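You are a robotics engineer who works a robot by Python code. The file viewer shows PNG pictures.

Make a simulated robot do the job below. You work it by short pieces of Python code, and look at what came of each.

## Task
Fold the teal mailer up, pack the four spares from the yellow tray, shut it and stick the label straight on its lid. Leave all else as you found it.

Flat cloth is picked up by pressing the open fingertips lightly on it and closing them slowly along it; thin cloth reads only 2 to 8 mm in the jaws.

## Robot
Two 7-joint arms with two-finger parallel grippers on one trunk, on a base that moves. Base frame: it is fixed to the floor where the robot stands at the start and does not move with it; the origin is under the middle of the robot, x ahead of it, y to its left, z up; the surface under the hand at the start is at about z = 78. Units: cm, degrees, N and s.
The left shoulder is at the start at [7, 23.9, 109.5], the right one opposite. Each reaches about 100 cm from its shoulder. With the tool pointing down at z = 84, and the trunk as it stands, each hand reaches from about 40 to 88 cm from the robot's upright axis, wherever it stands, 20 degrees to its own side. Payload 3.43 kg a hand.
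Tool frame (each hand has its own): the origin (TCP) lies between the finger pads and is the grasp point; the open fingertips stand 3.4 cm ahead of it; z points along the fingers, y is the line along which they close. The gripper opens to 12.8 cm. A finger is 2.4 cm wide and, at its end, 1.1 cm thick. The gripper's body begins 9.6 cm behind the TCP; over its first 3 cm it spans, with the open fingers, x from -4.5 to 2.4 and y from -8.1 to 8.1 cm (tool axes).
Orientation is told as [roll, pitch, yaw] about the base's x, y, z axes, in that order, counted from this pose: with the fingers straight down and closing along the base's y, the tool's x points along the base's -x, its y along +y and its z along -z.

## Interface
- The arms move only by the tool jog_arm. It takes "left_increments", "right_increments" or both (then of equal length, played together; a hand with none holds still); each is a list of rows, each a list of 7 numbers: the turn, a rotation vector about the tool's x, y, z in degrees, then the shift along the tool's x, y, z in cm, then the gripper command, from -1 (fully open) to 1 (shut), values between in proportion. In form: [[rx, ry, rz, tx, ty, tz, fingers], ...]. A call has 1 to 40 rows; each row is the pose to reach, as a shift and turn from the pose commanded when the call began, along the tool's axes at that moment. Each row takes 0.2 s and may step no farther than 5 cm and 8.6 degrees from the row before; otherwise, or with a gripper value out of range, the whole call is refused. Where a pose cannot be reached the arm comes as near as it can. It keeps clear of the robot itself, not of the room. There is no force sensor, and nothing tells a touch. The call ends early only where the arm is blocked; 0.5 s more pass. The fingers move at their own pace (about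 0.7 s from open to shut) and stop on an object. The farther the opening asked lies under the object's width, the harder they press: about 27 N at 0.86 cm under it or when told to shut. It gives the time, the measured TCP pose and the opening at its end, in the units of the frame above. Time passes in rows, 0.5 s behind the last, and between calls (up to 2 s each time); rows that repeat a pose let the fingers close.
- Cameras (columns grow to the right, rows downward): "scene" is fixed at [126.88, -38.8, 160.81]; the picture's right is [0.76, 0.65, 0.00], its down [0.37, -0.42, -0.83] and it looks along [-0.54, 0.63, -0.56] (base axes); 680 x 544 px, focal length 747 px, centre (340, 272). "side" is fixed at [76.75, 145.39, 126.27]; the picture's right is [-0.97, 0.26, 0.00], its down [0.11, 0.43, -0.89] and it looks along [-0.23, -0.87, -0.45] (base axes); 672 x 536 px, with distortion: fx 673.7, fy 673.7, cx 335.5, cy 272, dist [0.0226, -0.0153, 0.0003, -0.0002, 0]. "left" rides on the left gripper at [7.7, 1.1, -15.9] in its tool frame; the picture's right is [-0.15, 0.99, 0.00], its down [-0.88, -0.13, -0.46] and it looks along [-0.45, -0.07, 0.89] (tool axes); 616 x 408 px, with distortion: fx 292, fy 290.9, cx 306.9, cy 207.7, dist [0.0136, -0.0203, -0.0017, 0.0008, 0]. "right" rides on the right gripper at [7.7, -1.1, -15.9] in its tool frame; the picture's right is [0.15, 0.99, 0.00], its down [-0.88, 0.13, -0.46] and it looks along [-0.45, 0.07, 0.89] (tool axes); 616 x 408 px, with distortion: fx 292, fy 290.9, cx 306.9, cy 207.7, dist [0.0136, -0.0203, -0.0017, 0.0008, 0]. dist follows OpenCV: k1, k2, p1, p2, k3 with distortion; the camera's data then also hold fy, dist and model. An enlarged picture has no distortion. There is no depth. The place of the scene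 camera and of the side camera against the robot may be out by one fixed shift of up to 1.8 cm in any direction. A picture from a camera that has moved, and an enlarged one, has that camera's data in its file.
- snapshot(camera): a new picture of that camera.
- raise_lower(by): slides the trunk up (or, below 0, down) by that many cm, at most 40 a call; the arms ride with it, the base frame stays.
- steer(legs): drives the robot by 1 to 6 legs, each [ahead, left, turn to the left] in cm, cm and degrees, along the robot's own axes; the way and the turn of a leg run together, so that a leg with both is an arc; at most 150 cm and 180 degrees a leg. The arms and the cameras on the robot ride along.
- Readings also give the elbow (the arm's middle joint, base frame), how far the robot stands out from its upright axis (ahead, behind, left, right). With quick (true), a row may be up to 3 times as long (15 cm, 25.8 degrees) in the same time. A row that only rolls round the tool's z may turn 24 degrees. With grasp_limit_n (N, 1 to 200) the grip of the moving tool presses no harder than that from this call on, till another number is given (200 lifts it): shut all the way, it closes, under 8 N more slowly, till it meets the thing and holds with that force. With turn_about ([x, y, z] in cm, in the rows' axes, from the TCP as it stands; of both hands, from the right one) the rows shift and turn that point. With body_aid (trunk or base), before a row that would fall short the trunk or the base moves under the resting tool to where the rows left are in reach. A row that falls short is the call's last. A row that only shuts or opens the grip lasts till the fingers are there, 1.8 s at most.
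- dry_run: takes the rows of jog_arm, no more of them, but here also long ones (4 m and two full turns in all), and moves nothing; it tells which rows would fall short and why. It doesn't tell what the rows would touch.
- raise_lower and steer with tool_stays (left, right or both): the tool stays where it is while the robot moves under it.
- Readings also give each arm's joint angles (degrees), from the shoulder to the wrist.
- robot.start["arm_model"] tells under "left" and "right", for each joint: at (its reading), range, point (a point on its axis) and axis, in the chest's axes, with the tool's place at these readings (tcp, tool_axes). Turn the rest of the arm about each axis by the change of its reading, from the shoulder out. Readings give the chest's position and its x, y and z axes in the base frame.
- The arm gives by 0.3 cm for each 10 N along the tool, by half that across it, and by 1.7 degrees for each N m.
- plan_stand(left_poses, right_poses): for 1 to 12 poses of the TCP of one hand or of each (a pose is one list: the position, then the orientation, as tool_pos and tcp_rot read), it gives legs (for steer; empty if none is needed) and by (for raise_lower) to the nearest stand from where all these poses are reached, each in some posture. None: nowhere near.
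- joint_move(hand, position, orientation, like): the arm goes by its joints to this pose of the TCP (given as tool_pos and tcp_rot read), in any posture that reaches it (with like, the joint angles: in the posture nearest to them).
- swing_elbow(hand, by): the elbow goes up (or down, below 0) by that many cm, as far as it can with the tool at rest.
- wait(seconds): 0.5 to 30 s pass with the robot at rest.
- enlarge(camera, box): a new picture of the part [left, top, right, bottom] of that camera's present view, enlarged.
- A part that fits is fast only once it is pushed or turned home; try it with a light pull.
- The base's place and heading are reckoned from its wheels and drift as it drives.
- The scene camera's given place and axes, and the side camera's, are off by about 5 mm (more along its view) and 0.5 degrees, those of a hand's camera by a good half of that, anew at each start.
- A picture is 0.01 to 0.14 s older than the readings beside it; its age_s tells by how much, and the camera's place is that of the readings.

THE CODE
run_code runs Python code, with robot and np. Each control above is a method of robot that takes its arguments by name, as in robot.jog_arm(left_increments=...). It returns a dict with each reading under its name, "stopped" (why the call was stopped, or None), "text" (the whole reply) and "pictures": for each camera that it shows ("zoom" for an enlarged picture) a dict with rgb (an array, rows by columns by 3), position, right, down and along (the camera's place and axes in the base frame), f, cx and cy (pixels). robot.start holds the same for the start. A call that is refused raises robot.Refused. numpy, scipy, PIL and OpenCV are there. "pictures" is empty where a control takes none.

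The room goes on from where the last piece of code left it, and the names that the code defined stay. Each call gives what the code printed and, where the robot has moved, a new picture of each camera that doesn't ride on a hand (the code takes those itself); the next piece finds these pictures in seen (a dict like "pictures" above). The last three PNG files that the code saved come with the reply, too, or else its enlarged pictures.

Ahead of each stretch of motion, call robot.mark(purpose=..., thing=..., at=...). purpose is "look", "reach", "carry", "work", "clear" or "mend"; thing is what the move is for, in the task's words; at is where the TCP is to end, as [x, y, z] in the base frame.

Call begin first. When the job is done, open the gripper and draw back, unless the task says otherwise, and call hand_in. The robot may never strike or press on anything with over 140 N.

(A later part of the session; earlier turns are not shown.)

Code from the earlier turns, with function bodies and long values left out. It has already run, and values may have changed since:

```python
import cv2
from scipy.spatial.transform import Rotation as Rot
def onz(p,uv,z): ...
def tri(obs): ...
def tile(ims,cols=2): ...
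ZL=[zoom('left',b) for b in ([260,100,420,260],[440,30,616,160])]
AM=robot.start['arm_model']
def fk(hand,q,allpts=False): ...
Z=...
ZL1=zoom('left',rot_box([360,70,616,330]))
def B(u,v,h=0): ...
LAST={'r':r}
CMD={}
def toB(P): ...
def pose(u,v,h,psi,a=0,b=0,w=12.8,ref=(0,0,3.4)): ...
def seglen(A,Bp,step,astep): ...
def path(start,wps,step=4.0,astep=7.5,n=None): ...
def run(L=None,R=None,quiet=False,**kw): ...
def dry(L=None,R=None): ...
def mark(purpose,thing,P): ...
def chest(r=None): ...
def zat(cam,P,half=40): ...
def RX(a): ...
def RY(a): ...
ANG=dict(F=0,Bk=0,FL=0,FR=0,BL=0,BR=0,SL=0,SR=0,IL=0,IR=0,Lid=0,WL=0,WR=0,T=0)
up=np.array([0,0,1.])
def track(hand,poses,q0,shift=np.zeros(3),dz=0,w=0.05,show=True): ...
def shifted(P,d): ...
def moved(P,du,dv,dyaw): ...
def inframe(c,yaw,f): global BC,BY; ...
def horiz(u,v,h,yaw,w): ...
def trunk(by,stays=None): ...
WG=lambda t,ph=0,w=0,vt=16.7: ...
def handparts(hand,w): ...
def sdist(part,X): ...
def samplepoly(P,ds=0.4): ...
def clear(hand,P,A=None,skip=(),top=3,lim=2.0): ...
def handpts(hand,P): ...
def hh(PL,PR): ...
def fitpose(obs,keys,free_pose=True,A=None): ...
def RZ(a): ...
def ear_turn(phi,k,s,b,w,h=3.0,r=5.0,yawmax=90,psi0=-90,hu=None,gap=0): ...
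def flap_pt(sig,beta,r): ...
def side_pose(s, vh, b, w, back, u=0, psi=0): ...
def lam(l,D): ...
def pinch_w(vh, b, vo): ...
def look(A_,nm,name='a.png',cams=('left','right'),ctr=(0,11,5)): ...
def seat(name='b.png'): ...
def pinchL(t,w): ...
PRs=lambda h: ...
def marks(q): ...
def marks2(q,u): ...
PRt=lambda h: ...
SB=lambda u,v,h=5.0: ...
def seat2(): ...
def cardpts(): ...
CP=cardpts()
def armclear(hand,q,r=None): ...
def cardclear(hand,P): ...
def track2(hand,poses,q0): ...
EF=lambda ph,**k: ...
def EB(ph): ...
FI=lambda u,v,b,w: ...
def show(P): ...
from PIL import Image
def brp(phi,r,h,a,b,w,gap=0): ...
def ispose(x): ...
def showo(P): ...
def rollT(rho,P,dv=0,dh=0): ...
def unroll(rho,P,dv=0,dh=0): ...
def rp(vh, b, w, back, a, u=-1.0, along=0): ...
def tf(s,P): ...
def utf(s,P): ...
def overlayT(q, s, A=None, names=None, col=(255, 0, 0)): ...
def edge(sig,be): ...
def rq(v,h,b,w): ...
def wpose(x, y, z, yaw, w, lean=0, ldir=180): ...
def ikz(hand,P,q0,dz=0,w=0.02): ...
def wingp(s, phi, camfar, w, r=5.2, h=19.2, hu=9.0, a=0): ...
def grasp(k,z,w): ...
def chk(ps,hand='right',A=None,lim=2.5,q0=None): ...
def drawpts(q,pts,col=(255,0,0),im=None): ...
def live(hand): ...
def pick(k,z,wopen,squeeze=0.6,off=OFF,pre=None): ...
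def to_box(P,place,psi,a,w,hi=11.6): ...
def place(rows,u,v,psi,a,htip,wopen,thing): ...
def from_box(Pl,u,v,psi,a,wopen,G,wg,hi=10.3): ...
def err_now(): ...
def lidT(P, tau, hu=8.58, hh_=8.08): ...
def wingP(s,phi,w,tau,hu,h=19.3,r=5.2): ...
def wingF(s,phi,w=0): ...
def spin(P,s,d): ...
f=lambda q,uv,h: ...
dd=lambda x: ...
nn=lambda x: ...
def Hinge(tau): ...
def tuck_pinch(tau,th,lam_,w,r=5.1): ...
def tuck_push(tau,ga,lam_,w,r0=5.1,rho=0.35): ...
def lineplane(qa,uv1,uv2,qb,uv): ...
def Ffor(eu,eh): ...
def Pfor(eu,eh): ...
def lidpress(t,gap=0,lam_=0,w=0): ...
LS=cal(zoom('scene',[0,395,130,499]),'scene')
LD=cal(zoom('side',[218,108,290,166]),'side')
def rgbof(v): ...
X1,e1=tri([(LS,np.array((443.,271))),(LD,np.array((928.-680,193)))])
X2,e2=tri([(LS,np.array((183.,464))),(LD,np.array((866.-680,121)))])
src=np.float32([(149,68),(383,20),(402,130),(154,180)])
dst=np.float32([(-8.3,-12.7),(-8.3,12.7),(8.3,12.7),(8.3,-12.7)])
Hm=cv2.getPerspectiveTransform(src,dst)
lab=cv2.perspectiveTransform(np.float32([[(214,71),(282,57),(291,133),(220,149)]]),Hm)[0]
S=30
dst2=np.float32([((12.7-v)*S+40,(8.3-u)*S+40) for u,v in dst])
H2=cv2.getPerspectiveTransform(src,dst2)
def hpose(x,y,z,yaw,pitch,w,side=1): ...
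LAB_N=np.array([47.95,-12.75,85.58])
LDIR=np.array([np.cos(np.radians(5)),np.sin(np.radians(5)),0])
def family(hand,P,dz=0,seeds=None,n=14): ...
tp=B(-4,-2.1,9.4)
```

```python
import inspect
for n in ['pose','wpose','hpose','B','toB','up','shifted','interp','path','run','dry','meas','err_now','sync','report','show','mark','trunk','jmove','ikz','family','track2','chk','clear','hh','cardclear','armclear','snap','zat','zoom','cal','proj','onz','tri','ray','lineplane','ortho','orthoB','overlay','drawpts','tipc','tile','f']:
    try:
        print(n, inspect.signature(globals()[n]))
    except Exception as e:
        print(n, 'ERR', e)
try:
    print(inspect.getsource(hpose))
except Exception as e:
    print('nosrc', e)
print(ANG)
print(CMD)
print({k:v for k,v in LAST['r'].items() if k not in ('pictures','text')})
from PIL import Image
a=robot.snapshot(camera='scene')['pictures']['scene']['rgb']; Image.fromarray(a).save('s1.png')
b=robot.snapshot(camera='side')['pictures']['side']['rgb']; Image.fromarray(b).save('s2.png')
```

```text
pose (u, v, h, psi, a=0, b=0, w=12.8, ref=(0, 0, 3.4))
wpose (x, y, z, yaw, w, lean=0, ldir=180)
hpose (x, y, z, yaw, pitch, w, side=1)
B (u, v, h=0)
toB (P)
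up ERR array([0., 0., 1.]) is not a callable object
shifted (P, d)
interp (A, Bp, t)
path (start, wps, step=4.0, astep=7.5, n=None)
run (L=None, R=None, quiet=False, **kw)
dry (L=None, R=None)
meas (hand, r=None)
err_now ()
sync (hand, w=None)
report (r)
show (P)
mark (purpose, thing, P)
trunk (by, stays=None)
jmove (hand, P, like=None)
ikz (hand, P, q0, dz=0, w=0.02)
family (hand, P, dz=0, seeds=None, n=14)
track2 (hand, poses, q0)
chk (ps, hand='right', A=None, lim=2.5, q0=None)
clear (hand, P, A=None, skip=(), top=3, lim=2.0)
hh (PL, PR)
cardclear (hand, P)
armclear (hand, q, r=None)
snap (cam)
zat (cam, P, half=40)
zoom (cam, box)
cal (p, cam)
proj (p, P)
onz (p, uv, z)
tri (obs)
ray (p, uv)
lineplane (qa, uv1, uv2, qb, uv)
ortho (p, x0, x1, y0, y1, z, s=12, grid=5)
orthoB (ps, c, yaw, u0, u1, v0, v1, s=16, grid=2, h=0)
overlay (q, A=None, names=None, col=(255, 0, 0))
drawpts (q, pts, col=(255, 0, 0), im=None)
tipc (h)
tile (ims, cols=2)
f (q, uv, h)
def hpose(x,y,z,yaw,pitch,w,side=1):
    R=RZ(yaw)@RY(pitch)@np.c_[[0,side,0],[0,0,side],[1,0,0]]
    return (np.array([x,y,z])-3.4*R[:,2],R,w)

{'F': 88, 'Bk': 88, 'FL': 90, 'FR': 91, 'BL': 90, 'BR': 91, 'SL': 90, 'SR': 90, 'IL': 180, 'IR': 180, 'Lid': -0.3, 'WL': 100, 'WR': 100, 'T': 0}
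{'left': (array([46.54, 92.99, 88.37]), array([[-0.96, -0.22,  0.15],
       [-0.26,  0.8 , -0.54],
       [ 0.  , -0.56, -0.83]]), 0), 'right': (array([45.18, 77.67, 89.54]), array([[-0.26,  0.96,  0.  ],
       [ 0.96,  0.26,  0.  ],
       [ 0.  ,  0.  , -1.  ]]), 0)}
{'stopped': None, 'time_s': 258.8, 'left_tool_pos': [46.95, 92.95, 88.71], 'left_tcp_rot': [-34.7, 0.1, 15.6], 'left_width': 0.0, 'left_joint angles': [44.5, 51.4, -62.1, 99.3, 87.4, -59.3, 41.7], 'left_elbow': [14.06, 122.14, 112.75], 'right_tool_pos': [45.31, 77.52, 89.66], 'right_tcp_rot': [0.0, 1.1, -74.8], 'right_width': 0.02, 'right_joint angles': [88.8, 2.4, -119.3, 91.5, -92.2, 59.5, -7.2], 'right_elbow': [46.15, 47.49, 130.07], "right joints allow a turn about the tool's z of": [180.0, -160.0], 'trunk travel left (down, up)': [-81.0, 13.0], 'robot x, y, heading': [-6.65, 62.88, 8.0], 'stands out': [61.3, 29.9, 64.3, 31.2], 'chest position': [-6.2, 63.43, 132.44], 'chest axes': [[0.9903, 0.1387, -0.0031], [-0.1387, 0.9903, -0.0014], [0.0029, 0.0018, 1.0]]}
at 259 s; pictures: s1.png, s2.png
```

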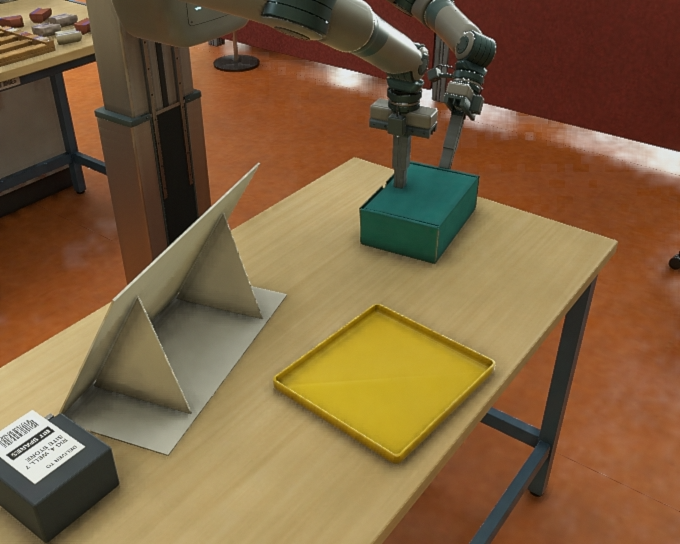

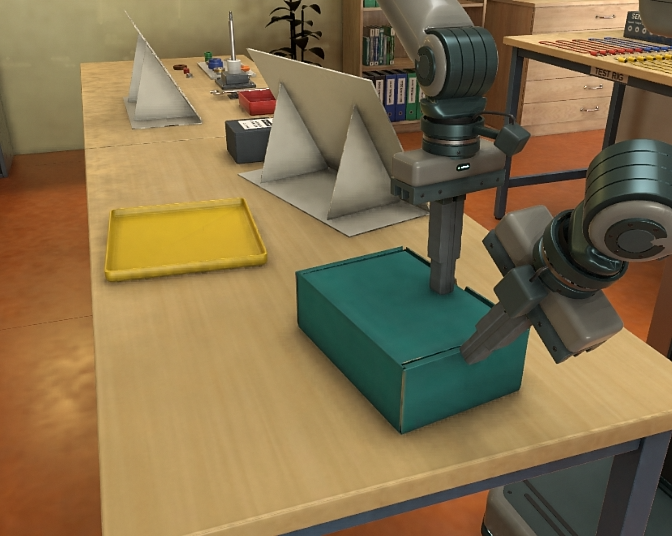

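```python
ANG.update({'Bk':89.5,'Lid':91,'T':90,'WL':100,'WR':100,'F':88})
q1=zat('scene',LAB_N+5*LDIR,70); q2=zat('side',LAB_N+5*LDIR,40)
Image.fromarray(q1['rgb']).save('a.png'); Image.fromarray(q2['rgb']).save('b.png')
tp=LAB_N+1.7*LDIR; pl=B(-4,-2.08,9.5)
for dz in (0,-5,-10):
    print('dz',dz)
    print(' pick'); [print('   ',x) for x in family('right',hpose(*tp,5,5,0,1),dz)]
    print(' place'); [print('   ',x) for x in family('right',hpose(*pl,15.3,9,0,1),dz,n=24)]
```

```text
dz 0
 pick
    ([-18, 56, 0, 44, 15, 52, 136], [5.0, 5.0, 108.0], 24.9, 36)
    ([-16, 61, -17, 43, -145, -55, -51], [6.0, 3.0, 111.0], 24.9, 19)
    ([2, 35, 65, 44, 102, -69, -13], [10.0, 14.0, 99.0], 24.9, 42)
    ([7, 33, 77, 44, 88, -75, -12], [12.0, 15.0, 99.0], 24.9, 40)
    ([12, 70, -85, 44, 81, 71, 118], [13.0, 2.0, 115.0], 24.9, 42)
    ([15, 71, -93, 43, -95, -72, -62], [14.0, 2.0, 116.0], 24.9, 41)
    ([23, 70, -107, 44, 92, 75, 118], [15.0, 2.0, 116.0], 24.9, 40)
    ([26, 70, -114, 43, -84, -77, -62], [16.0, 3.0, 116.0], 24.9, 33)
    ([31, 37, 124, 44, 29, -97, -25], [23.0, 15.0, 104.0], 23.1, 18)
    ([170, 138, -141, 44, 139, -56, -21], [5.0, 10.0, 102.0], 24.9, 0)
 place
    ([-21, -23, -19, 105, -46, -9, 109], [-10.0, 56.0, 95.0], 34.4, 0)
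    ([-21, -23, -19, 105, -46, -9, 109], [-10.0, 56.0, 95.0], 34.4, 0)
    ([-20, -19, -22, 105, -59, -14, 125], [-9.0, 54.0, 94.0], 34.4, 4)
    ([-16, -11, -30, 105, 112, 24, -39], [-6.0, 49.0, 92.0], 33.5, 12)
    ([-15, -10, -31, 105, -68, -25, 142], [-6.0, 48.0, 91.0], 33.4, 13)
    ([-13, -6, -36, 105, 111, 30, -34], [-4.0, 46.0, 91.0], 32.3, 17)
    ([-1, 6, -53, 105, -66, -50, 159], [6.0, 39.0, 90.0], 25.3, 13)
    ([7, 11, -63, 105, 116, 60, -16], [11.0, 36.0, 90.0], 21.3, 34)
    ([25, 16, -86, 105, 125, 80, -3], [23.0, 35.0, 94.0], 12.9, 35)
    ([38, 15, -102, 105, 133, 92, 7], [30.0, 36.0, 99.0], 8.7, 23)
    ([39, 14, -104, 105, -46, -93, -172], [31.0, 37.0, 99.0], 8.2, 0)
    ([40, 14, -105, 105, -45, -93, -171], [31.0, 37.0, 99.0], 8.1, 1)
dz -5
 pick
    ([-29, 59, 10, 56, 18, 45, 137], [1.0, 3.0, 107.0], 24.9, 35)
    ([-1, 33, 66, 56, 100, -67, -2], [8.0, 15.0, 93.0], 24.9, 48)
    ([9, 30, 80, 56, 82, -78, -1], [13.0, 17.0, 93.0], 24.8, 37)
    ([15, 79, -89, 56, 84, 69, 113], [12.0, -0.0, 117.0], 24.9, 46)
    ([15, 79, -88, 56, -96, -69, -67], [12.0, -0.0, 117.0], 24.9, 46)
    ([28, 79, -107, 56, 89, 73, 113], [14.0, 0.0, 117.0], 24.9, 40)
    ([35, 78, -118, 56, -87, -75, -67], [15.0, 0.0, 117.0], 24.9, 29)
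    ([42, 37, 128, 56, 18, -106, -24], [28.0, 15.0, 102.0], 18.3, 9)
    ([169, 142, -129, 56, 122, -56, -6], [4.0, 12.0, 95.0], 24.9, 1)
 place
    ([-21, -21, -24, 113, -43, -19, 106], [-10.0, 55.0, 89.0], 34.4, 2)
    ([-20, -21, -24, 113, -43, -19, 107], [-9.0, 55.0, 89.0], 34.4, 2)
    ([-20, -20, -25, 113, -45, -20, 109], [-9.0, 55.0, 89.0], 34.4, 3)
    ([-18, -16, -28, 113, 129, 24, -63], [-8.0, 53.0, 88.0], 34.2, 7)
    ([-13, -8, -36, 113, -58, -34, 132], [-4.0, 47.0, 86.0], 32.3, 15)
    ([-9, -4, -41, 113, 120, 40, -42], [-1.0, 45.0, 85.0], 30.3, 19)
    ([5, 9, -60, 113, 121, 60, -26], [10.0, 37.0, 85.0], 20.3, 31)
    ([8, 11, -63, 113, -58, -64, 156], [12.0, 37.0, 85.0], 18.4, 16)
    ([26, 16, -84, 113, 128, 82, -11], [23.0, 35.0, 90.0], 10.3, 31)
    ([30, 16, -89, 113, 130, 86, -7], [26.0, 35.0, 91.0], 8.8, 29)
    ([48, 13, -109, 113, -39, -101, -172], [35.0, 38.0, 98.0], 3.7, 0)
    ([48, 13, -109, 113, -39, -101, -172], [35.0, 38.0, 98.0], 3.7, 0)
dz -10
 pick
    ([-40, 61, 19, 66, 21, 40, 137], [-1.0, 1.0, 106.0], 24.9, 26)
    ([-4, 33, 65, 66, 100, -64, 8], [6.0, 14.0, 88.0], 24.9, 51)
    ([-2, 33, 67, 66, -84, 67, -172], [7.0, 15.0, 88.0], 24.9, 0)
    ([0, 32, 69, 66, -86, 69, -172], [8.0, 16.0, 88.0], 24.9, 0)
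    ([0, 32, 70, 66, -88, 70, -172], [9.0, 16.0, 88.0], 24.9, 0)
    ([0, 32, 70, 66, -87, 69, -172], [8.0, 16.0, 88.0], 24.9, 0)
    ([3, 31, 73, 66, -91, 72, -172], [10.0, 16.0, 87.0], 24.9, 0)
    ([8, 30, 79, 66, 81, -79, 8], [13.0, 17.0, 87.0], 23.0, 36)
    ([12, 86, -83, 66, -96, -67, -69], [11.0, -2.0, 117.0], 24.9, 48)
    ([20, 86, -92, 66, 85, 68, 111], [12.0, -1.0, 117.0], 24.9, 47)
    ([21, 86, -93, 66, 85, 68, 111], [12.0, -1.0, 117.0], 24.9, 47)
    ([46, 86, -122, 66, -92, -70, -69], [13.0, -1.0, 117.0], 24.9, 25)
    ([55, 41, 132, 66, 2, -113, -29], [32.0, 14.0, 103.0], 16.0, 2)
    ([166, 142, -126, 66, 117, -54, 3], [2.0, 11.0, 91.0], 24.9, 4)
 place
    ([-19, -20, -29, 119, -41, -29, 103], [-8.0, 55.0, 84.0], 34.4, 3)
    ([-18, -19, -29, 119, -42, -29, 104], [-8.0, 54.0, 84.0], 34.4, 4)
    ([-17, -18, -30, 119, -44, -31, 107], [-8.0, 54.0, 83.0], 34.3, 5)
    ([-15, -14, -33, 119, 132, 35, -65], [-6.0, 51.0, 82.0], 33.7, 9)
    ([-12, -9, -38, 119, 129, 40, -58], [-3.0, 48.0, 81.0], 31.9, 14)
    ([-8, -4, -43, 119, -53, -46, 129], [-0.0, 45.0, 80.0], 29.2, 19)
    ([3, 5, -55, 119, 125, 61, -38], [8.0, 40.0, 80.0], 21.3, 25)
    ([16, 12, -69, 119, -52, -75, 153], [17.0, 36.0, 82.0], 12.4, 19)
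    ([24, 14, -78, 119, 130, 83, -20], [23.0, 36.0, 84.0], 8.3, 25)
    ([26, 15, -80, 119, 131, 84, -19], [23.0, 35.0, 85.0], 7.8, 25)
    ([55, 12, -112, 119, -33, -108, -172], [38.0, 40.0, 97.0], 1.5, 0)
    ([55, 12, -112, 119, -33, -108, -172], [38.0, 40.0, 97.0], 1.5, 0)
at 259 s; pictures: a.png, b.png
```

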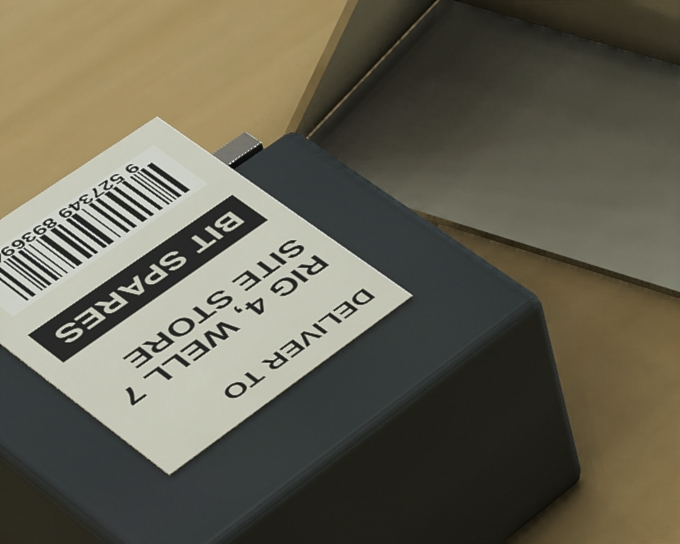

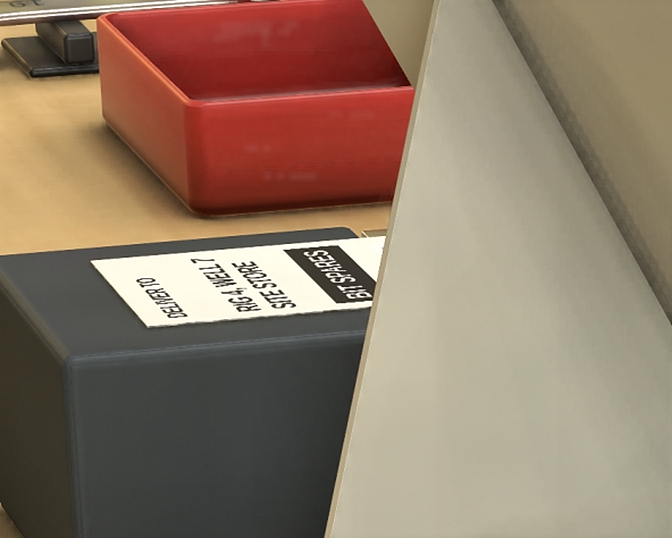

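```python
R1=pose(-5.3,-1.5,17,-90,0,0,0)
L1=pose(0.5,14.0,14.5,0,0,27,0)
Rp=path(CMD['right'],[pose(-5.3,0.5,10.5,-90,0,0,0),R1],step=2.5); Lp=path(CMD['left'],[pose(0,13.6,9.5,0,0,33,0),L1],n=len(Rp))
print([hh(a,b) for a,b in zip(Lp,Rp)])
mark('clear','mailer lid',R1)
r=run(L=Lp,R=Rp)
q1=zat('scene',B(0,0,6),75); q2=zat('side',B(0,0,6),140)
Image.fromarray(q1['rgb']).save('a.png'); Image.fromarray(q2['rgb']).save('b.png')
```

```text
[6.3, 6.7, 7.1, 7.5]
left tip [ 0.76 13.94 14.66] err [ 0.25 -0.04  0.15] rot err [-0.3 -0.   0.4] w 0.0 q [53, 52, -62, 106, 84, -71, 53] elb [-21.  52.  38.]
right tip [-5.13 -1.68 17.17] err [ 0.18 -0.24  0.17] rot err [ 1.   0.1 -0.1] w 0.02 q [97, 7, -114, 99, -86, 65, -8] elb [-13. -32.  58.]
t 260.1 stopped None chest [-6.13, 63.46, 132.48]
at 260 s; pictures: scene, side, a.png, b.png
```

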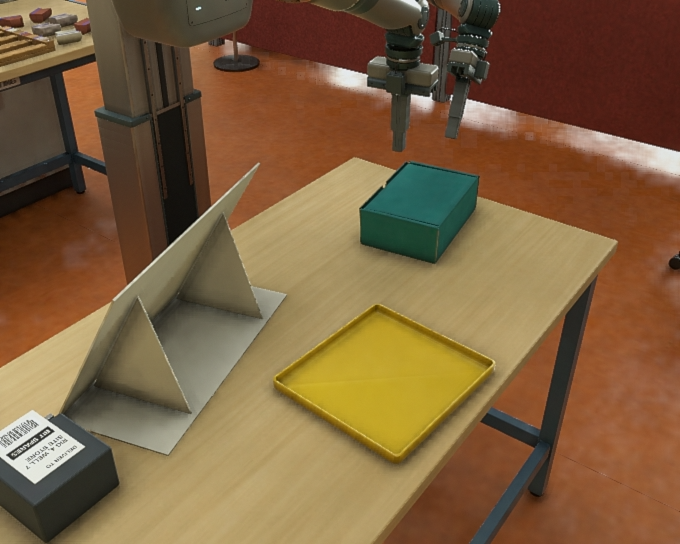

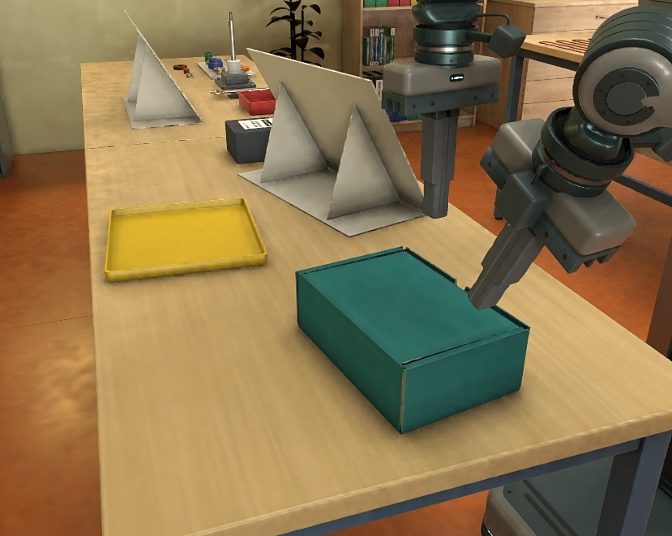

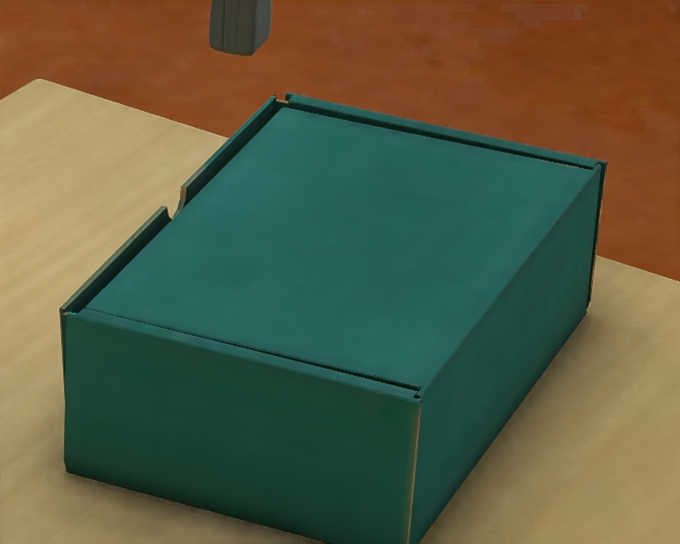

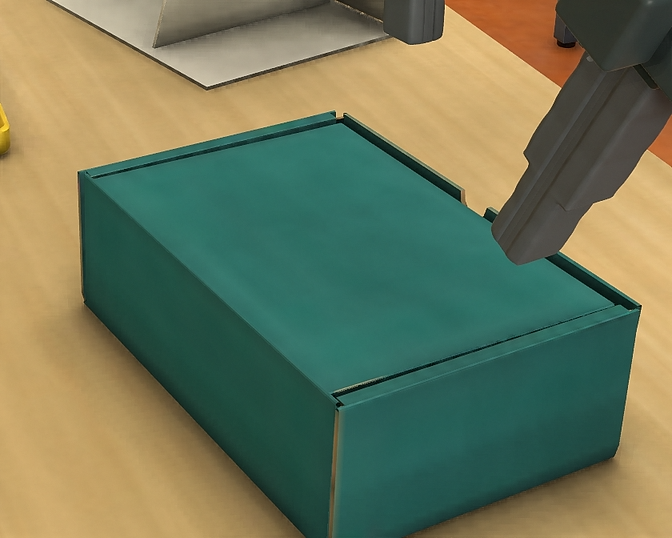

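```python
obs={'FL':((283,107),(616,303)),'BL':((598,169),(333,395)),'BR':((419,389),(90,176)),'FR':((78,311),(340,123))}
for k,(a,b) in obs.items():
    X,e=tri([(q1,a),(q2,b)]); print(k,toB(X).round(2),e)
qn=np.array(LAST['r']['right_joint angles']); print(qn)
def fkw(hand,q,dz=0):
    c,A=chest(); t,T,pts=fk(hand,q,True); return (c+[0,0,dz]+A@t,A@T,0),c+[0,0,dz]+A@pts[3]
tp=LAB_N+1.6*LDIR
Ppre=hpose(*(tp-5*LDIR+0.55*up),5,4,3,1)
qpre,e,el,cl=ikz('right',Ppre,[12,70,-85,44,81,71,118]); print(qpre.round(0),e,el,cl)
Pup=hpose(*(tp-5*LDIR+30*up),5,4,3,1)
qup,e,el,cl=ikz('right',Pup,[12,70,-85,44,81,71,118]); print(qup.round(0),e,el,cl)
for qe in (qpre,qup):
  print()
  for t in np.linspace(0,1,11):
    q=qn+(qe-qn)*t; P,el=fkw('right',q); print(round(t,1),(P[0]+3.4*P[1][:,2]).round(0),P[1][:,2].round(2),P[1][:,0].round(2),'el',el.round(0),'card',cardclear('right',P),armclear('right',q))
```

```text
FL [-7.72 11.58  7.84] [0.04, 0.04]
BL [ 8.36 11.65  8.09] [0.1, 0.1]
BR [  7.9  -11.96   8.08] [0.03, 0.03]
FR [ -8.21 -11.68   7.69] [0.05, 0.05]
[  96.9    7.3 -114.4   98.7  -86.3   64.7   -8.1]
[ -3.  72. -71.  48.  79.  74. 116.] 4.712174006841144e-05 [  9.57   0.99 116.45] 29.5
[ 18. 113. -88.  89.  84.  67. 114.] 4.051163080594228e-05 [  5.49  -0.55 145.27] 43.3

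0.0 [46. 75. 96.] [-0.    0.02 -1.  ] [-0.26  0.96  0.02] el [ 47.  44. 136.] card 30.8 30.4
0.1 [40. 73. 92.] [-0.38  0.1  -0.92] [0.26 0.97 0.  ] el [ 47.  39. 129.] card 27.3 22.6
0.2 [36. 72. 91.] [-0.66  0.28 -0.7 ] [ 0.61  0.74 -0.28] el [ 45.  34. 122.] card 22.0 14.7
0.3 [35. 71. 91.] [-0.75  0.52 -0.4 ] [ 0.63  0.41 -0.65] el [ 42.  29. 116.] card 15.9 6.9
0.4 [37. 69. 91.] [-0.64  0.76 -0.11] [ 0.33  0.14 -0.93] el [ 38.  24. 112.] card 12.2 0.5
0.5 [41. 63. 89.] [-0.35  0.93  0.09] [-0.14  0.04 -0.99] el [ 32.  19. 108.] card 7.5 0.5
0.6 [46. 53. 86.] [0.03 0.99 0.17] [-0.55  0.15 -0.82] el [ 27.  15. 107.] card 4.5 0.6
0.7 [50. 40. 82.] [0.41 0.9  0.13] [-0.73  0.41 -0.54] el [ 21.  10. 107.] card -3.2 0.8
0.8 [51. 23. 79.] [0.72 0.69 0.03] [-0.66  0.7  -0.27] el [ 16.   7. 109.] card -2.0 8.6
0.9 [48.  5. 80.] [ 0.92  0.4  -0.06] [-0.4   0.91 -0.1 ] el [ 12.   3. 112.] card -0.5 19.4
1.0 [ 45. -13.  86.] [ 0.99  0.09 -0.07] [-0.09  1.    0.  ] el [ 10.   1. 116.] card 8.4 29.5

0.0 [46. 75. 96.] [-0.    0.02 -1.  ] [-0.26  0.96  0.02] el [ 47.  44. 136.] card 30.8 30.4
0.1 [40. 70. 93.] [-0.38  0.1  -0.92] [ 0.26  0.96 -0.01] el [ 47.  36. 131.] card 24.0 22.7
0.2 [36. 66. 93.] [-0.65  0.28 -0.71] [ 0.63  0.73 -0.28] el [ 44.  28. 125.] card 16.1 15.2
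0.3 [34. 63. 95.] [-0.73  0.53 -0.43] [ 0.66  0.38 -0.65] el [ 40.  21. 121.] card 8.0 8.3
0.4 [35. 58. 97.] [-0.61  0.77 -0.16] [ 0.37  0.09 -0.93] el [ 35.  14. 119.] card 0.7 1.4
0.5 [38. 52. 98.] [-0.33  0.94  0.02] [-0.09 -0.01 -1.  ] el [ 29.   8. 119.] card -1.9 0.6
0.6 [43. 43. 99.] [0.04 0.99 0.1 ] [-0.51  0.1  -0.85] el [ 22.   3. 121.] card -1.8 4.1
0.7 [ 46.  30. 100.] [0.41 0.91 0.08] [-0.71  0.37 -0.6 ] el [ 16.  -0. 125.] card -0.7 13.1
0.8 [ 47.  16. 102.] [0.72 0.7  0.  ] [-0.66  0.68 -0.33] el [ 11.  -2. 131.] card 1.2 23.4
0.9 [ 47.   1. 107.] [ 0.91  0.4  -0.06] [-0.41  0.9  -0.13] el [  7.  -2. 138.] card 9.0 33.8
1.0 [ 45. -13. 116.] [ 0.99  0.09 -0.07] [-0.09  1.    0.  ] el [  5.  -1. 145.] card 20.2 43.3
at 260 s; pictures: none, as the robot has not moved
```

```python
def tipP(tip,R,w): return (np.array(tip,float)-3.4*R[:,2],R,w)
def spline(Ps,step=4.3,astep=7.5):
    from scipy.interpolate import CubicSpline
    from scipy.spatial.transform import RotationSpline
    d=np.r_[0,np.cumsum([seglen(Ps[i],Ps[i+1],step,astep) for i in range(len(Ps)-1)])]
    from scipy.interpolate import PchipInterpolator
    cs=PchipInterpolator(d,np.array([P[0] for P in Ps])); rs=RotationSpline(d,Rot.from_matrix(np.array([P[1] for P in Ps])))
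    s=np.linspace(0,d[-1],400); D=[(cs(x),rs(x).as_matrix(),float(np.interp(x,d,[P[2] for P in Ps]))) for x in s]
    return path(D[0],D[1:],step,astep)
Ppre=hpose(*(tp-6*LDIR+1.6*up),5,4,3,1)
W=[CMD['right'],hpose(46,56,109,14,88,0.5,1),hpose(46,36,112,12,80,1.5,1),hpose(46,12,110,9,58,2.5,1),hpose(45,-7,102,6,30,3,1),hpose(43.8,-12.8,93,5,11,3,1),Ppre]
Rp=spline(W); print(len(Rp))
qs=track2('right',Rp,qn)
for P,q in zip(Rp,qs):
    _,el=fkw('right',q); lowest=handpts('right',P); 
    print((P[0]+3.4*P[1][:,2]).round(0),q.round(0).astype(int),'el',el.round(0),'card',cardclear('right',P),armclear('right',q),'low',round((lowest[:,2]-lowest[:,3]).min(),1))
d=dry(R=Rp)
```

```text
26
[46. 73. 98.] [ 100   10 -114  103  -85   66   -8] el [ 46.  42. 139.] card 29.0 31.7 low 98.4
[ 46.  70. 101.] [ 103   15 -113  107  -84   67   -8] el [ 46.  38. 141.] card 26.9 32.6 low 101.2
[ 46.  66. 104.] [ 106   20 -113  111  -82   69   -9] el [ 45.  35. 143.] card 25.0 33.4 low 103.8
[ 46.  63. 106.] [ 109   25 -113  115  -81   70  -11] el [ 44.  31. 144.] card 21.8 34.0 low 106.1
[ 46.  59. 108.] [ 111   30 -113  118  -81   71  -13] el [ 43.  27. 145.] card 18.2 34.3 low 107.9
[ 46.  55. 109.] [ 113   36 -113  122  -81   72  -15] el [ 41.  23. 146.] card 14.6 34.1 low 109.1
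[ 46.  51. 110.] [ 115   42 -114  124  -81   73  -18] el [ 38.  19. 146.] card 11.2 33.8 low 110.1
[ 46.  47. 111.] [ 117   48 -115  127  -83   75  -21] el [ 36.  15. 145.] card 8.3 33.4 low 110.8
[ 46.  43. 112.] [ 119   55 -116  129  -84   76  -25] el [ 33.  11. 144.] card 6.7 33.4 low 111.3
[ 46.  39. 112.] [ 121   62 -117  130  -86   78  -29] el [ 29.   7. 143.] card 6.6 33.6 low 111.6
[ 46.  35. 112.] [ 122   69 -117  132  -89   79  -34] el [ 25.   4. 141.] card 6.6 33.7 low 111.6
[ 46.  30. 112.] [ 124   77 -117  132  -92   80  -39] el [ 21.   1. 138.] card 6.6 33.7 low 111.4
[ 46.  26. 112.] [ 124   85 -117  132  -95   81  -46] el [ 16.  -1. 135.] card 6.7 33.7 low 111.0
[ 46.  22. 111.] [ 125   93 -116  131  -98   80  -53] el [ 11.  -2. 132.] card 6.9 33.8 low 110.5
[ 46.  18. 111.] [ 125  100 -115  130 -101   79  -61] el [  7.  -2. 129.] card 7.1 34.1 low 109.9
[ 46.  14. 110.] [ 125  106 -114  127 -102   76  -69] el [  3.  -2. 126.] card 7.4 34.5 low 109.1
[ 46.  10. 110.] [ 126  112 -114  124 -103   71  -77] el [ -1.  -1. 124.] card 7.9 35.0 low 108.3
[ 46.   6. 109.] [ 126  117 -114  120 -103   66  -85] el [ -4.  -0. 121.] card 8.5 35.4 low 107.1
[ 46.   2. 107.] [ 128  122 -116  115 -101   61  -94] el [ -6.   1. 119.] card 9.2 35.9 low 105.5
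[ 45.  -2. 105.] [ 130  126 -118  109  -98   55 -105] el [ -7.   2. 117.] card 9.9 36.5 low 103.6
[ 45.  -5. 103.] [ 135  130 -120  103  -93   51 -118] el [ -8.   4. 113.] card 10.4 37.2 low 101.3
[ 45.  -8. 101.] [ 142  136 -122   95  -86   49 -133] el [ -8.   6. 109.] card 10.7 37.2 low 98.8
[ 44. -11.  98.] [ 150  140 -122   86  -79   51 -149] el [ -6.   9. 105.] card 10.9 36.6 low 95.8
[ 44. -12.  95.] [ 157  144 -120   75  -73   56 -164] el [ -3.  12. 101.] card 10.8 35.2 low 90.9
[ 44. -13.  91.] [ 166  147 -116   67  -75   63 -172] el [ 0. 14. 99.] card 9.8 33.4 low 85.7
[ 44. -13.  87.] [ 167  147 -117   63  -74   62 -172] el [ 1. 14. 99.] card 8.6 32.1 low 80.7
right hand would fall short: row 25, 26 (row 25: joint 2, 7 at its end (1 is at the shoulder); short by 1.7 cm and 2.0 degrees; another posture of the arm reaches the last pose; with body_aid the robot looks for a place from which the rows are in reach)
at 260 s; pictures: scene, side
```

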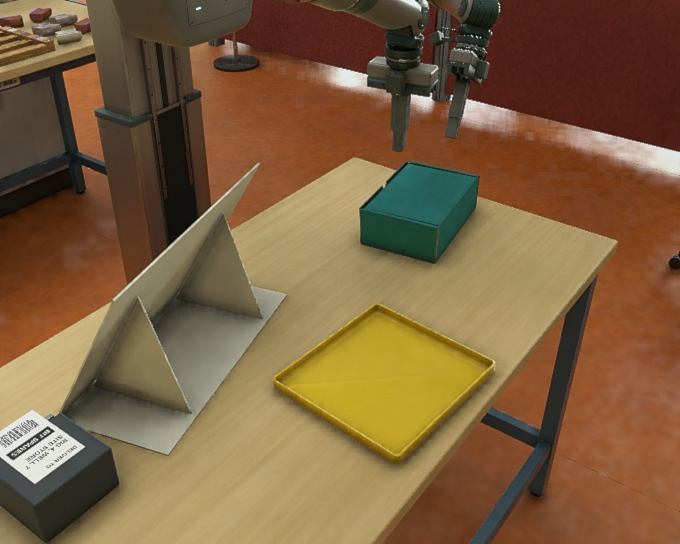

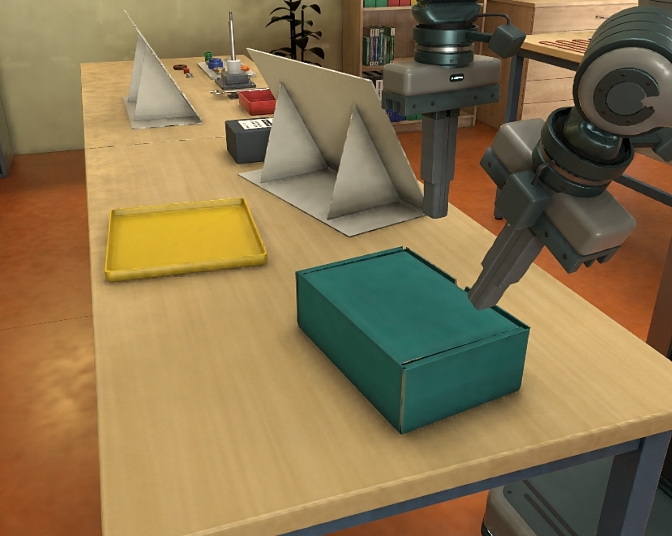

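```python
def _rod(a,th):
    K=np.array([[0,-a[2],a[1]],[a[2],0,-a[0]],[-a[1],a[0],0]]); return np.eye(3)+np.sin(th)*K+(1-np.cos(th))*K@K
_M={h:dict(ax=[np.array(a)/np.linalg.norm(a) for a in AM[h]['axis']],pt=[np.array(p) for p in AM[h]['point']],at=np.array(AM[h]['at']),tcp=np.array(AM[h]['tcp']),T=np.array(AM[h]['tool_axes']).T,lo=np.array(AM[h]['range'])[:,0],hi=np.array(AM[h]['range'])[:,1]) for h in ('left','right')}
def fkj(hand,q):
    m=_M[hand]; R=np.eye(3); t=np.zeros(3); P=np.zeros((7,3)); Ax=np.zeros((7,3)); th=np.radians(q-m['at'])
    for i in range(7):
        p=m['pt'][i]; P[i]=R@p+t; Ax[i]=R@m['ax'][i]; Ri=_rod(m['ax'][i],th[i]); t=R@(p-Ri@p)+t; R=R@Ri
    tcp=R@m['tcp']+t
    return tcp,R@m['T'],P,np.r_[np.cross(Ax,tcp-P).T,30*Ax.T]
def ftrack(hand,poses,q0,dz=0):
    c,A=chest(); c=c+[0,0,dz]; q=np.array(q0,float); Q=[]; PT=[]; E=[]
    for P in poses:
        p,R=A.T@(P[0]-c),A.T@P[1]
        for it in range(12):
            t,T,pts,J=fkj(hand,q); M=R@T.T; w=0.5*np.array([M[2,1]-M[1,2],M[0,2]-M[2,0],M[1,0]-M[0,1]])
            e=np.r_[p-t,30*w]
            if np.linalg.norm(e)<0.05: break
            dq=np.degrees(J.T@np.linalg.solve(J@J.T+0.5*np.eye(6),e)); mx=np.abs(dq).max()
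            q=q+dq*min(1,6/mx)
        Q.append(q.copy()); PT.append(pts@A.T+c); E.append(np.linalg.norm(e))
    return np.array(Q),np.array(PT),np.array(E)
def segd(a,b,X):
    s=np.clip(((X-a)@(b-a))/((b-a)@(b-a)),0,1); return np.linalg.norm(X-(a+s[:,None]*(b-a)),axis=1).min()
def evalp(hand,poses,q0,dz=0):
    Q,PT,E=ftrack(hand,poses,q0,dz); m=_M[hand]
    mar=np.minimum(Q-m['lo'],m['hi']-Q).min(); dq=np.abs(np.diff(np.r_[[q0],Q],axis=0))
    cl=min(min(segd(p[1],p[3],CP),segd(p[3],p[5],CP)) for p in PT)
    return dict(mar=round(mar),dqmax=round(dq.max()),dqsum=round(dq.sum()),arm=round(cl,1),elz=round(PT[:,3,2].min()),q6=round(np.abs(Q[:,5]).min()),e=round(E.max(),2),q=Q[-1].round(0).astype(int).tolist(),el=PT[-1,3].round(0).tolist())
def carry(side,xm=58,zm=116):
    Pk=hpose(*(tp+0.55*up),5,4,0,side)
    return spline([Pk,hpose(*(tp-2*LDIR+4*up),5,4,0,side),hpose(47,-12,100,5,4,0,side),hpose(xm-4,4,zm-1,8,6,0,side),hpose(xm,30,zm,12,8,0,side),hpose(52,58,108,15.3,9,0,side),hpose(*B(-4,-2.08,13),15.3,9,0,side),hpose(*B(-4,-2.08,9.5),15.3,9,0,side)])
for side in (1,-1):
    C=carry(side); print('side',side,len(C),min(cardclear('right',P) for P in C))
    for x in family('right',hpose(*(tp+0.55*up),5,4,0,side),0,n=24):
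        if x[3]>10: print(x[0],x[1],'->',evalp('right',C,x[0]))
```

```text
side 1 29 2.6
[-18, 55, 3, 44, 13, 53, 137] [4.0, 5.0, 108.0] -> {'mar': -2, 'dqmax': 13, 'dqsum': 809, 'arm': np.float64(18.0), 'elz': 90, 'q6': 3, 'e': np.float64(0.05), 'q': [-5, 2, -47, 105, -68, -43, 155], 'el': [2.0, 41.0, 90.0]}
[-17, 61, -14, 44, -147, -55, -51] [6.0, 3.0, 111.0] -> {'mar': -82, 'dqmax': 16, 'dqsum': 957, 'arm': np.float64(18.0), 'elz': 90, 'q6': 4, 'e': np.float64(0.05), 'q': [-18, -14, -27, 105, -246, 20, -44], 'el': [-7.0, 51.0, 92.0]}
[-16, 62, -19, 44, 38, 56, 127] [6.0, 3.0, 111.0] -> {'mar': -21, 'dqmax': 20, 'dqsum': 1021, 'arm': np.float64(18.0), 'elz': 90, 'q6': 5, 'e': np.float64(0.04), 'q': [-20, -18, -23, 105, -61, -14, 127], 'el': [-9.0, 53.0, 94.0]}
[-13, 65, -31, 44, -131, -59, -56] [7.0, 3.0, 113.0] -> {'mar': -45, 'dqmax': 21, 'dqsum': 810, 'arm': np.float64(18.0), 'elz': 117, 'q6': 59, 'e': np.float64(0.04), 'q': [-108, 192, 29, 105, 0, -115, -122], 'el': [41.0, 56.0, 117.0]}
[2, 34, 67, 44, 102, -70, -13] [10.0, 14.0, 99.0] -> {'mar': -5, 'dqmax': 11, 'dqsum': 686, 'arm': np.float64(17.9), 'elz': 90, 'q6': 7, 'e': np.float64(0.03), 'q': [-23, -27, -15, 105, -20, -7, 79], 'el': [-11.0, 59.0, 96.0]}
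[5, 33, 73, 44, 95, -73, -12] [11.0, 15.0, 99.0] -> {'mar': -8, 'dqmax': 11, 'dqsum': 649, 'arm': np.float64(17.9), 'elz': 90, 'q6': 6, 'e': np.float64(0.02), 'q': [-23, -28, -14, 105, -6, -6, 65], 'el': [-11.0, 59.0, 97.0]}
[7, 33, 77, 44, 89, -76, -12] [12.0, 15.0, 99.0] -> {'mar': -11, 'dqmax': 11, 'dqsum': 638, 'arm': np.float64(17.6), 'elz': 91, 'q6': 6, 'e': np.float64(0.02), 'q': [-23, -29, -13, 105, 6, -6, 52], 'el': [-11.0, 60.0, 97.0]}
[7, 33, 77, 44, 89, -76, -12] [12.0, 15.0, 99.0] -> {'mar': -11, 'dqmax': 11, 'dqsum': 638, 'arm': np.float64(17.6), 'elz': 91, 'q6': 6, 'e': np.float64(0.02), 'q': [-23, -29, -13, 105, 6, -6, 52], 'el': [-11.0, 60.0, 97.0]}
[11, 32, 84, 44, 81, -80, -12] [14.0, 16.0, 99.0] -> {'mar': -20, 'dqmax': 11, 'dqsum': 654, 'arm': np.float64(14.8), 'elz': 92, 'q6': 7, 'e': np.float64(0.05), 'q': [-24, -31, -11, 105, 27, -7, 29], 'el': [-11.0, 61.0, 98.0]}
[11, 71, -85, 44, 82, 72, 118] [13.0, 2.0, 116.0] -> {'mar': -2, 'dqmax': 16, 'dqsum': 780, 'arm': np.float64(16.0), 'elz': 91, 'q6': 43, 'e': np.float64(0.05), 'q': [13, 13, -71, 105, 119, 67, -11], 'el': [15.0, 35.0, 91.0]}
[16, 71, -94, 44, 86, 74, 117] [14.0, 2.0, 116.0] -> {'mar': -2, 'dqmax': 13, 'dqsum': 759, 'arm': np.float64(14.4), 'elz': 92, 'q6': 40, 'e': np.float64(0.04), 'q': [18, 14, -77, 105, 121, 72, -8], 'el': [18.0, 35.0, 92.0]}
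[16, 71, -93, 44, -94, -73, -63] [14.0, 2.0, 116.0] -> {'mar': -34, 'dqmax': 13, 'dqsum': 760, 'arm': np.float64(14.6), 'elz': 92, 'q6': 40, 'e': np.float64(0.04), 'q': [17, 14, -77, 105, -59, -72, -188], 'el': [18.0, 35.0, 92.0]}
[19, 33, 100, 44, 61, -88, -15] [18.0, 16.0, 100.0] -> {'mar': -55, 'dqmax': 11, 'dqsum': 677, 'arm': np.float64(7.9), 'elz': 99, 'q6': 51, 'e': np.float64(0.05), 'q': [-6, -69, 45, 105, 66, -51, -43], 'el': [-1.0, 79.0, 115.0]}
[23, 70, -108, 44, 93, 77, 117] [15.0, 2.0, 116.0] -> {'mar': -2, 'dqmax': 12, 'dqsum': 764, 'arm': np.float64(11.8), 'elz': 94, 'q6': 35, 'e': np.float64(0.03), 'q': [25, 16, -87, 105, 125, 80, -3], 'el': [23.0, 35.0, 94.0]}
[26, 70, -114, 44, -84, -78, -62] [16.0, 3.0, 116.0] -> {'mar': -24, 'dqmax': 12, 'dqsum': 773, 'arm': np.float64(10.8), 'elz': 95, 'q6': 33, 'e': np.float64(0.04), 'q': [28, 16, -91, 105, -53, -83, -180], 'el': [25.0, 35.0, 95.0]}
[31, 37, 125, 44, 30, -98, -25] [23.0, 15.0, 104.0] -> {'mar': -58, 'dqmax': 11, 'dqsum': 619, 'arm': np.float64(10.0), 'elz': 104, 'q6': 66, 'e': np.float64(0.04), 'q': [46, -72, 113, 105, 60, -70, -54], 'el': [9.0, 81.0, 121.0]}
side -1 29 2.6
[-17, 59, -10, 44, 29, 55, -49] [5.0, 4.0, 110.0] -> {'mar': -11, 'dqmax': 15, 'dqsum': 913, 'arm': np.float64(18.0), 'elz': 90, 'q6': 3, 'e': np.float64(0.05), 'q': [-15, -10, -32, 105, -68, -25, -38], 'el': [-6.0, 48.0, 91.0]}
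[-16, 50, 17, 44, -8, 52, -34] [4.0, 7.0, 106.0] -> {'mar': -2, 'dqmax': 19, 'dqsum': 826, 'arm': np.float64(18.0), 'elz': 90, 'q6': 2, 'e': np.float64(0.04), 'q': [5, 10, -60, 105, -64, -57, -17], 'el': [9.0, 37.0, 90.0]}
[-14, 46, 26, 44, -21, 53, -29] [4.0, 8.0, 104.0] -> {'mar': -52, 'dqmax': 14, 'dqsum': 793, 'arm': np.float64(8.8), 'elz': 106, 'q6': 2, 'e': np.float64(0.05), 'q': [-118, 178, 46, 105, -22, -111, 35], 'el': [40.0, 47.0, 110.0]}
[-8, 40, 45, 44, -49, 59, -19] [6.0, 11.0, 101.0] -> {'mar': -64, 'dqmax': 12, 'dqsum': 762, 'arm': np.float64(5.1), 'elz': 101, 'q6': 4, 'e': np.float64(0.04), 'q': [-130, 170, 62, 105, -37, -102, 18], 'el': [36.0, 40.0, 104.0]}
[-6, 68, -51, 44, 63, 64, -60] [10.0, 2.0, 114.0] -> {'mar': -47, 'dqmax': 11, 'dqsum': 761, 'arm': np.float64(14.0), 'elz': 113, 'q6': 66, 'e': np.float64(0.03), 'q': [-113, 184, 38, 105, 168, 114, -135], 'el': [41.0, 51.0, 113.0]}
[-4, 37, 54, 44, -61, 63, -15] [7.0, 13.0, 100.0] -> {'mar': -66, 'dqmax': 16, 'dqsum': 877, 'arm': np.float64(18.0), 'elz': 90, 'q6': 10, 'e': np.float64(0.05), 'q': [-21, -22, -19, 105, -230, 10, 113], 'el': [-10.0, 56.0, 95.0]}
[-1, 36, 60, 44, -70, 66, -14] [9.0, 14.0, 99.0] -> {'mar': -50, 'dqmax': 11, 'dqsum': 761, 'arm': np.float64(17.9), 'elz': 90, 'q6': 8, 'e': np.float64(0.04), 'q': [-22, -25, -17, 105, -214, 8, 96], 'el': [-10.0, 58.0, 96.0]}
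[6, 33, 76, 44, -89, 75, -12] [12.0, 15.0, 99.0] -> {'mar': -17, 'dqmax': 11, 'dqsum': 640, 'arm': np.float64(17.9), 'elz': 90, 'q6': 6, 'e': np.float64(0.02), 'q': [-23, -29, -13, 105, -178, 6, 56], 'el': [-11.0, 60.0, 97.0]}
[9, 71, -81, 44, 80, 71, -62] [13.0, 2.0, 115.0] -> {'mar': -41, 'dqmax': 17, 'dqsum': 798, 'arm': np.float64(16.6), 'elz': 91, 'q6': 45, 'e': np.float64(0.05), 'q': [10, 12, -68, 105, 118, 64, -193], 'el': [14.0, 36.0, 91.0]}
[18, 33, 98, 44, -116, 87, -15] [18.0, 16.0, 100.0] -> {'mar': -53, 'dqmax': 11, 'dqsum': 692, 'arm': np.float64(8.6), 'elz': 98, 'q6': 46, 'e': np.float64(0.05), 'q': [-13, -66, 36, 105, -113, 46, -40], 'el': [-3.0, 78.0, 113.0]}
[18, 71, -99, 44, 89, 75, -63] [14.0, 2.0, 116.0] -> {'mar': -31, 'dqmax': 12, 'dqsum': 756, 'arm': np.float64(13.5), 'elz': 93, 'q6': 38, 'e': np.float64(0.03), 'q': [20, 15, -80, 105, 123, 75, -186], 'el': [20.0, 35.0, 93.0]}
[19, 33, 100, 44, -119, 88, -15] [18.0, 16.0, 100.0] -> {'mar': -55, 'dqmax': 11, 'dqsum': 676, 'arm': np.float64(7.9), 'elz': 99, 'q6': 51, 'e': np.float64(0.05), 'q': [-6, -69, 45, 105, -114, 51, -43], 'el': [-1.0, 79.0, 115.0]}
[30, 69, -122, 44, 100, 80, -62] [17.0, 3.0, 116.0] -> {'mar': -19, 'dqmax': 13, 'dqsum': 792, 'arm': np.float64(9.5), 'elz': 97, 'q6': 30, 'e': np.float64(0.04), 'q': [32, 15, -96, 105, 130, 87, -177], 'el': [27.0, 35.0, 97.0]}
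[34, 39, 131, 44, 21, -99, 152] [24.0, 14.0, 105.0] -> {'mar': -57, 'dqmax': 11, 'dqsum': 620, 'arm': np.float64(13.7), 'elz': 106, 'q6': 69, 'e': np.float64(0.04), 'q': [57, -70, 127, 105, 58, -74, 123], 'el': [11.0, 81.0, 122.0]}
[36, 40, 136, 44, 16, -100, 149] [24.0, 14.0, 106.0] -> {'mar': -55, 'dqmax': 11, 'dqsum': 627, 'arm': np.float64(15.9), 'elz': 107, 'q6': 71, 'e': np.float64(0.04), 'q': [63, -68, 137, 105, 56, -77, 121], 'el': [13.0, 81.0, 122.0]}
at 260 s; pictures: none, as the robot has not moved
```

```python
import time
def hpr(x,y,z,yaw,pitch,roll,w):
    R=RZ(yaw)@RY(pitch)@RX(roll)@np.c_[[0,1,0],[0,0,1],[1,0,0]]
    return (np.array([x,y,z])-3.4*R[:,2],R,w)
def spline(Ps,step=4.3,astep=7.5,m=120):
    from scipy.interpolate import PchipInterpolator
    from scipy.spatial.transform import RotationSpline
    d=np.r_[0,np.cumsum([seglen(Ps[i],Ps[i+1],step,astep) for i in range(len(Ps)-1)])]
    cs=PchipInterpolator(d,np.array([P[0] for P in Ps])); rs=RotationSpline(d,Rot.from_matrix(np.array([P[1] for P in Ps])))
    s=np.linspace(0,d[-1],m); X=cs(s); Rr=rs(s)
    dl=np.maximum(np.linalg.norm(np.diff(X,axis=0),axis=1)/step,np.degrees((Rr[:-1].inv()*Rr[1:]).magnitude())/astep)+1e-9
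    L=np.r_[0,np.cumsum(dl)]; n=int(np.ceil(L[-1])); sk=np.interp(np.arange(1,n+1)*L[-1]/n,L,s)
    return list(zip(cs(sk),rs(sk).as_matrix(),np.interp(sk,d,[P[2] for P in Ps]).tolist()))
HP=None
def handsph(P):
    # coarse spheres of the right hand
    S=np.array([[0,0,2,2.2],[0,0,-2,2.5],[0,0,-6,2.8],[0,0,-12.4,4.6],[0,4.8,-12.4,3.9],[0,-4.8,-12.4,3.9],[0,0,-18,4],[0,0,-23.6,5.2],[8.2,-1.2,-17,3]])
    return S[:,:3]@P[1].T+P[0],S[:,3]
from scipy.spatial import cKDTree
CT=cKDTree(CP); BXP=np.array([B(u,v,8.2) for u in np.linspace(-8.3,8.3,6) for v in np.linspace(-12.7,12.7,9)]); BT=cKDTree(BXP)
def hclear(Ps):
    X=np.concatenate([handsph(P)[0] for P in Ps]); r=np.tile(handsph(Ps[0])[1],len(Ps))
    return (CT.query(X)[0]-r).min(),(BT.query(X)[0]-r).min()
PL_=CMD['left']; LT=cKDTree(handpts('left',PL_)[:,:3])
qT=np.array([11,72,-85,48,83,75,117.])
P_in=hpose(*(tp-6.5*LDIR+6*up),5,7,3,1)
def mk(x):
    return spline([CMD['right'],hpr(*x[0:6],1),hpr(*x[6:12],2),hpr(*x[12:18],3),P_in,Ppre])
def cost(x,v=False):
    Ps=mk(x); Q,PT,E=ftrack('right',Ps,qn); m=_M['right']
    mar=np.minimum(Q-m['lo'],m['hi']-Q).min(); dq=np.abs(np.diff(np.r_[[qn],Q],axis=0))
    arm=min(min(segd(p[1],p[3],CP[::3]),segd(p[3],p[5],CP[::3])) for p in PT); hc,bc=hclear(Ps)
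    lc=min((LT.query(handsph(P)[0])[0]-handsph(P)[1]).min() for P in Ps[:10])
    q6=np.abs(Q[:,5]).min(); dT=np.abs(Q[-1]-qT)
    c=len(Ps)+dq.sum()/60+2*max(0,8-mar)+2*max(0,13-arm)+4*max(0,6-hc)+4*max(0,5-bc)+4*max(0,4-lc)+0.6*max(0,28-q6)+1.0*max(0,dq.max()-14)+0.25*np.maximum(dT-[10,8,15,8,10,10,10],0).sum()+20*max(0,E.max()-0.1)
    if v: print('n',len(Ps),'mar',round(mar),'arm',round(arm,1),'hand',round(hc,1),'box',round(bc,1),'L',round(lc,1),'q6',round(q6),'dqmax',round(dq.max()),'dqsum',round(dq.sum()),Q[-1].round(0))
    return c
lo_=np.array([35,45,100,-30,0,-60, 35,10,108,-40,0,-60, 35,-22,95,-40,0,-40.]); hi_=np.array([70,72,125,100,100,60, 75,40,130,100,100,60, 65,0,118,80,90,40.])
rng=np.random.default_rng(1); t0=time.time(); res=[]
while time.time()-t0<40:
    x=lo_+(hi_-lo_)*rng.uniform(size=18); res.append((cost(x),x))
res.sort(key=lambda a:a[0]); print(len(res))
for c,x in res[:8]: print(round(c,1),x.round(0).tolist()); cost(x,True)
```

```text
255
265.6 [40.0, 45.0, 115.0, 41.0, 74.0, 43.0, 54.0, 26.0, 121.0, 7.0, 80.0, 32.0, 40.0, -7.0, 100.0, -6.0, 52.0, -5.0]
n 32 mar -19 arm 30.9 hand 8.8 box 10.5 L 12.0 q6 53 dqmax 14 dqsum 787 [ 170.  146. -116.   51.  -66.   68. -191.]
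265.9 [41.0, 62.0, 103.0, 50.0, 63.0, 6.0, 52.0, 24.0, 116.0, 14.0, 35.0, -23.0, 40.0, -10.0, 109.0, 25.0, 46.0, 25.0]
n 31 mar -19 arm 26.2 hand 6.4 box 9.4 L 12.4 q6 53 dqmax 14 dqsum 842 [ 170.  146. -117.   51.  -66.   68. -191.]
265.9 [59.0, 63.0, 101.0, 12.0, 86.0, 18.0, 60.0, 39.0, 115.0, -28.0, 62.0, 17.0, 51.0, -1.0, 111.0, -32.0, 58.0, -35.0]
n 31 mar -18 arm 30.0 hand 6.5 box 8.8 L 9.5 q6 54 dqmax 15 dqsum 814 [ 171.  147. -115.   51.  -68.   69. -190.]
267.9 [47.0, 70.0, 114.0, 87.0, 92.0, 48.0, 55.0, 27.0, 120.0, -37.0, 95.0, -42.0, 52.0, -7.0, 113.0, 25.0, 58.0, 26.0]
n 33 mar -21 arm 30.9 hand 8.8 box 12.3 L 10.0 q6 48 dqmax 14 dqsum 653 [ 167.  145. -122.   51.  -58.   64. -193.]
272.0 [64.0, 46.0, 121.0, 76.0, 92.0, 20.0, 41.0, 23.0, 118.0, 49.0, 38.0, 21.0, 41.0, -14.0, 107.0, 11.0, 11.0, 37.0]
n 36 mar -21 arm 30.9 hand 8.8 box 10.8 L 10.3 q6 53 dqmax 12 dqsum 743 [ 167.  145. -122.   51.  -58.   64. -193.]
272.2 [43.0, 61.0, 113.0, 28.0, 58.0, 38.0, 44.0, 25.0, 110.0, 32.0, 79.0, 60.0, 49.0, -15.0, 108.0, 5.0, 11.0, 2.0]
n 31 mar -19 arm 30.9 hand 5.4 box 11.8 L 11.9 q6 49 dqmax 17 dqsum 900 [ 170.  146. -117.   51.  -65.   67. -191.]
272.3 [46.0, 60.0, 120.0, -5.0, 24.0, -9.0, 47.0, 35.0, 120.0, -10.0, 49.0, 2.0, 43.0, -9.0, 113.0, -14.0, 27.0, -28.0]
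n 33 mar -17 arm 30.9 hand 8.8 box 11.7 L 9.8 q6 64 dqmax 16 dqsum 1145 [ 176.  148. -108.   51.  -78.   74. -189.]
272.6 [39.0, 51.0, 114.0, 20.0, 79.0, 13.0, 69.0, 32.0, 121.0, 0.0, 78.0, -30.0, 37.0, -1.0, 107.0, 53.0, 48.0, 9.0]
n 38 mar -20 arm 30.9 hand 8.8 box 10.5 L 11.7 q6 58 dqmax 12 dqsum 741 [ 168.  145. -120.   51.  -61.   65. -192.]
at 260 s; pictures: none, as the robot has not moved
```

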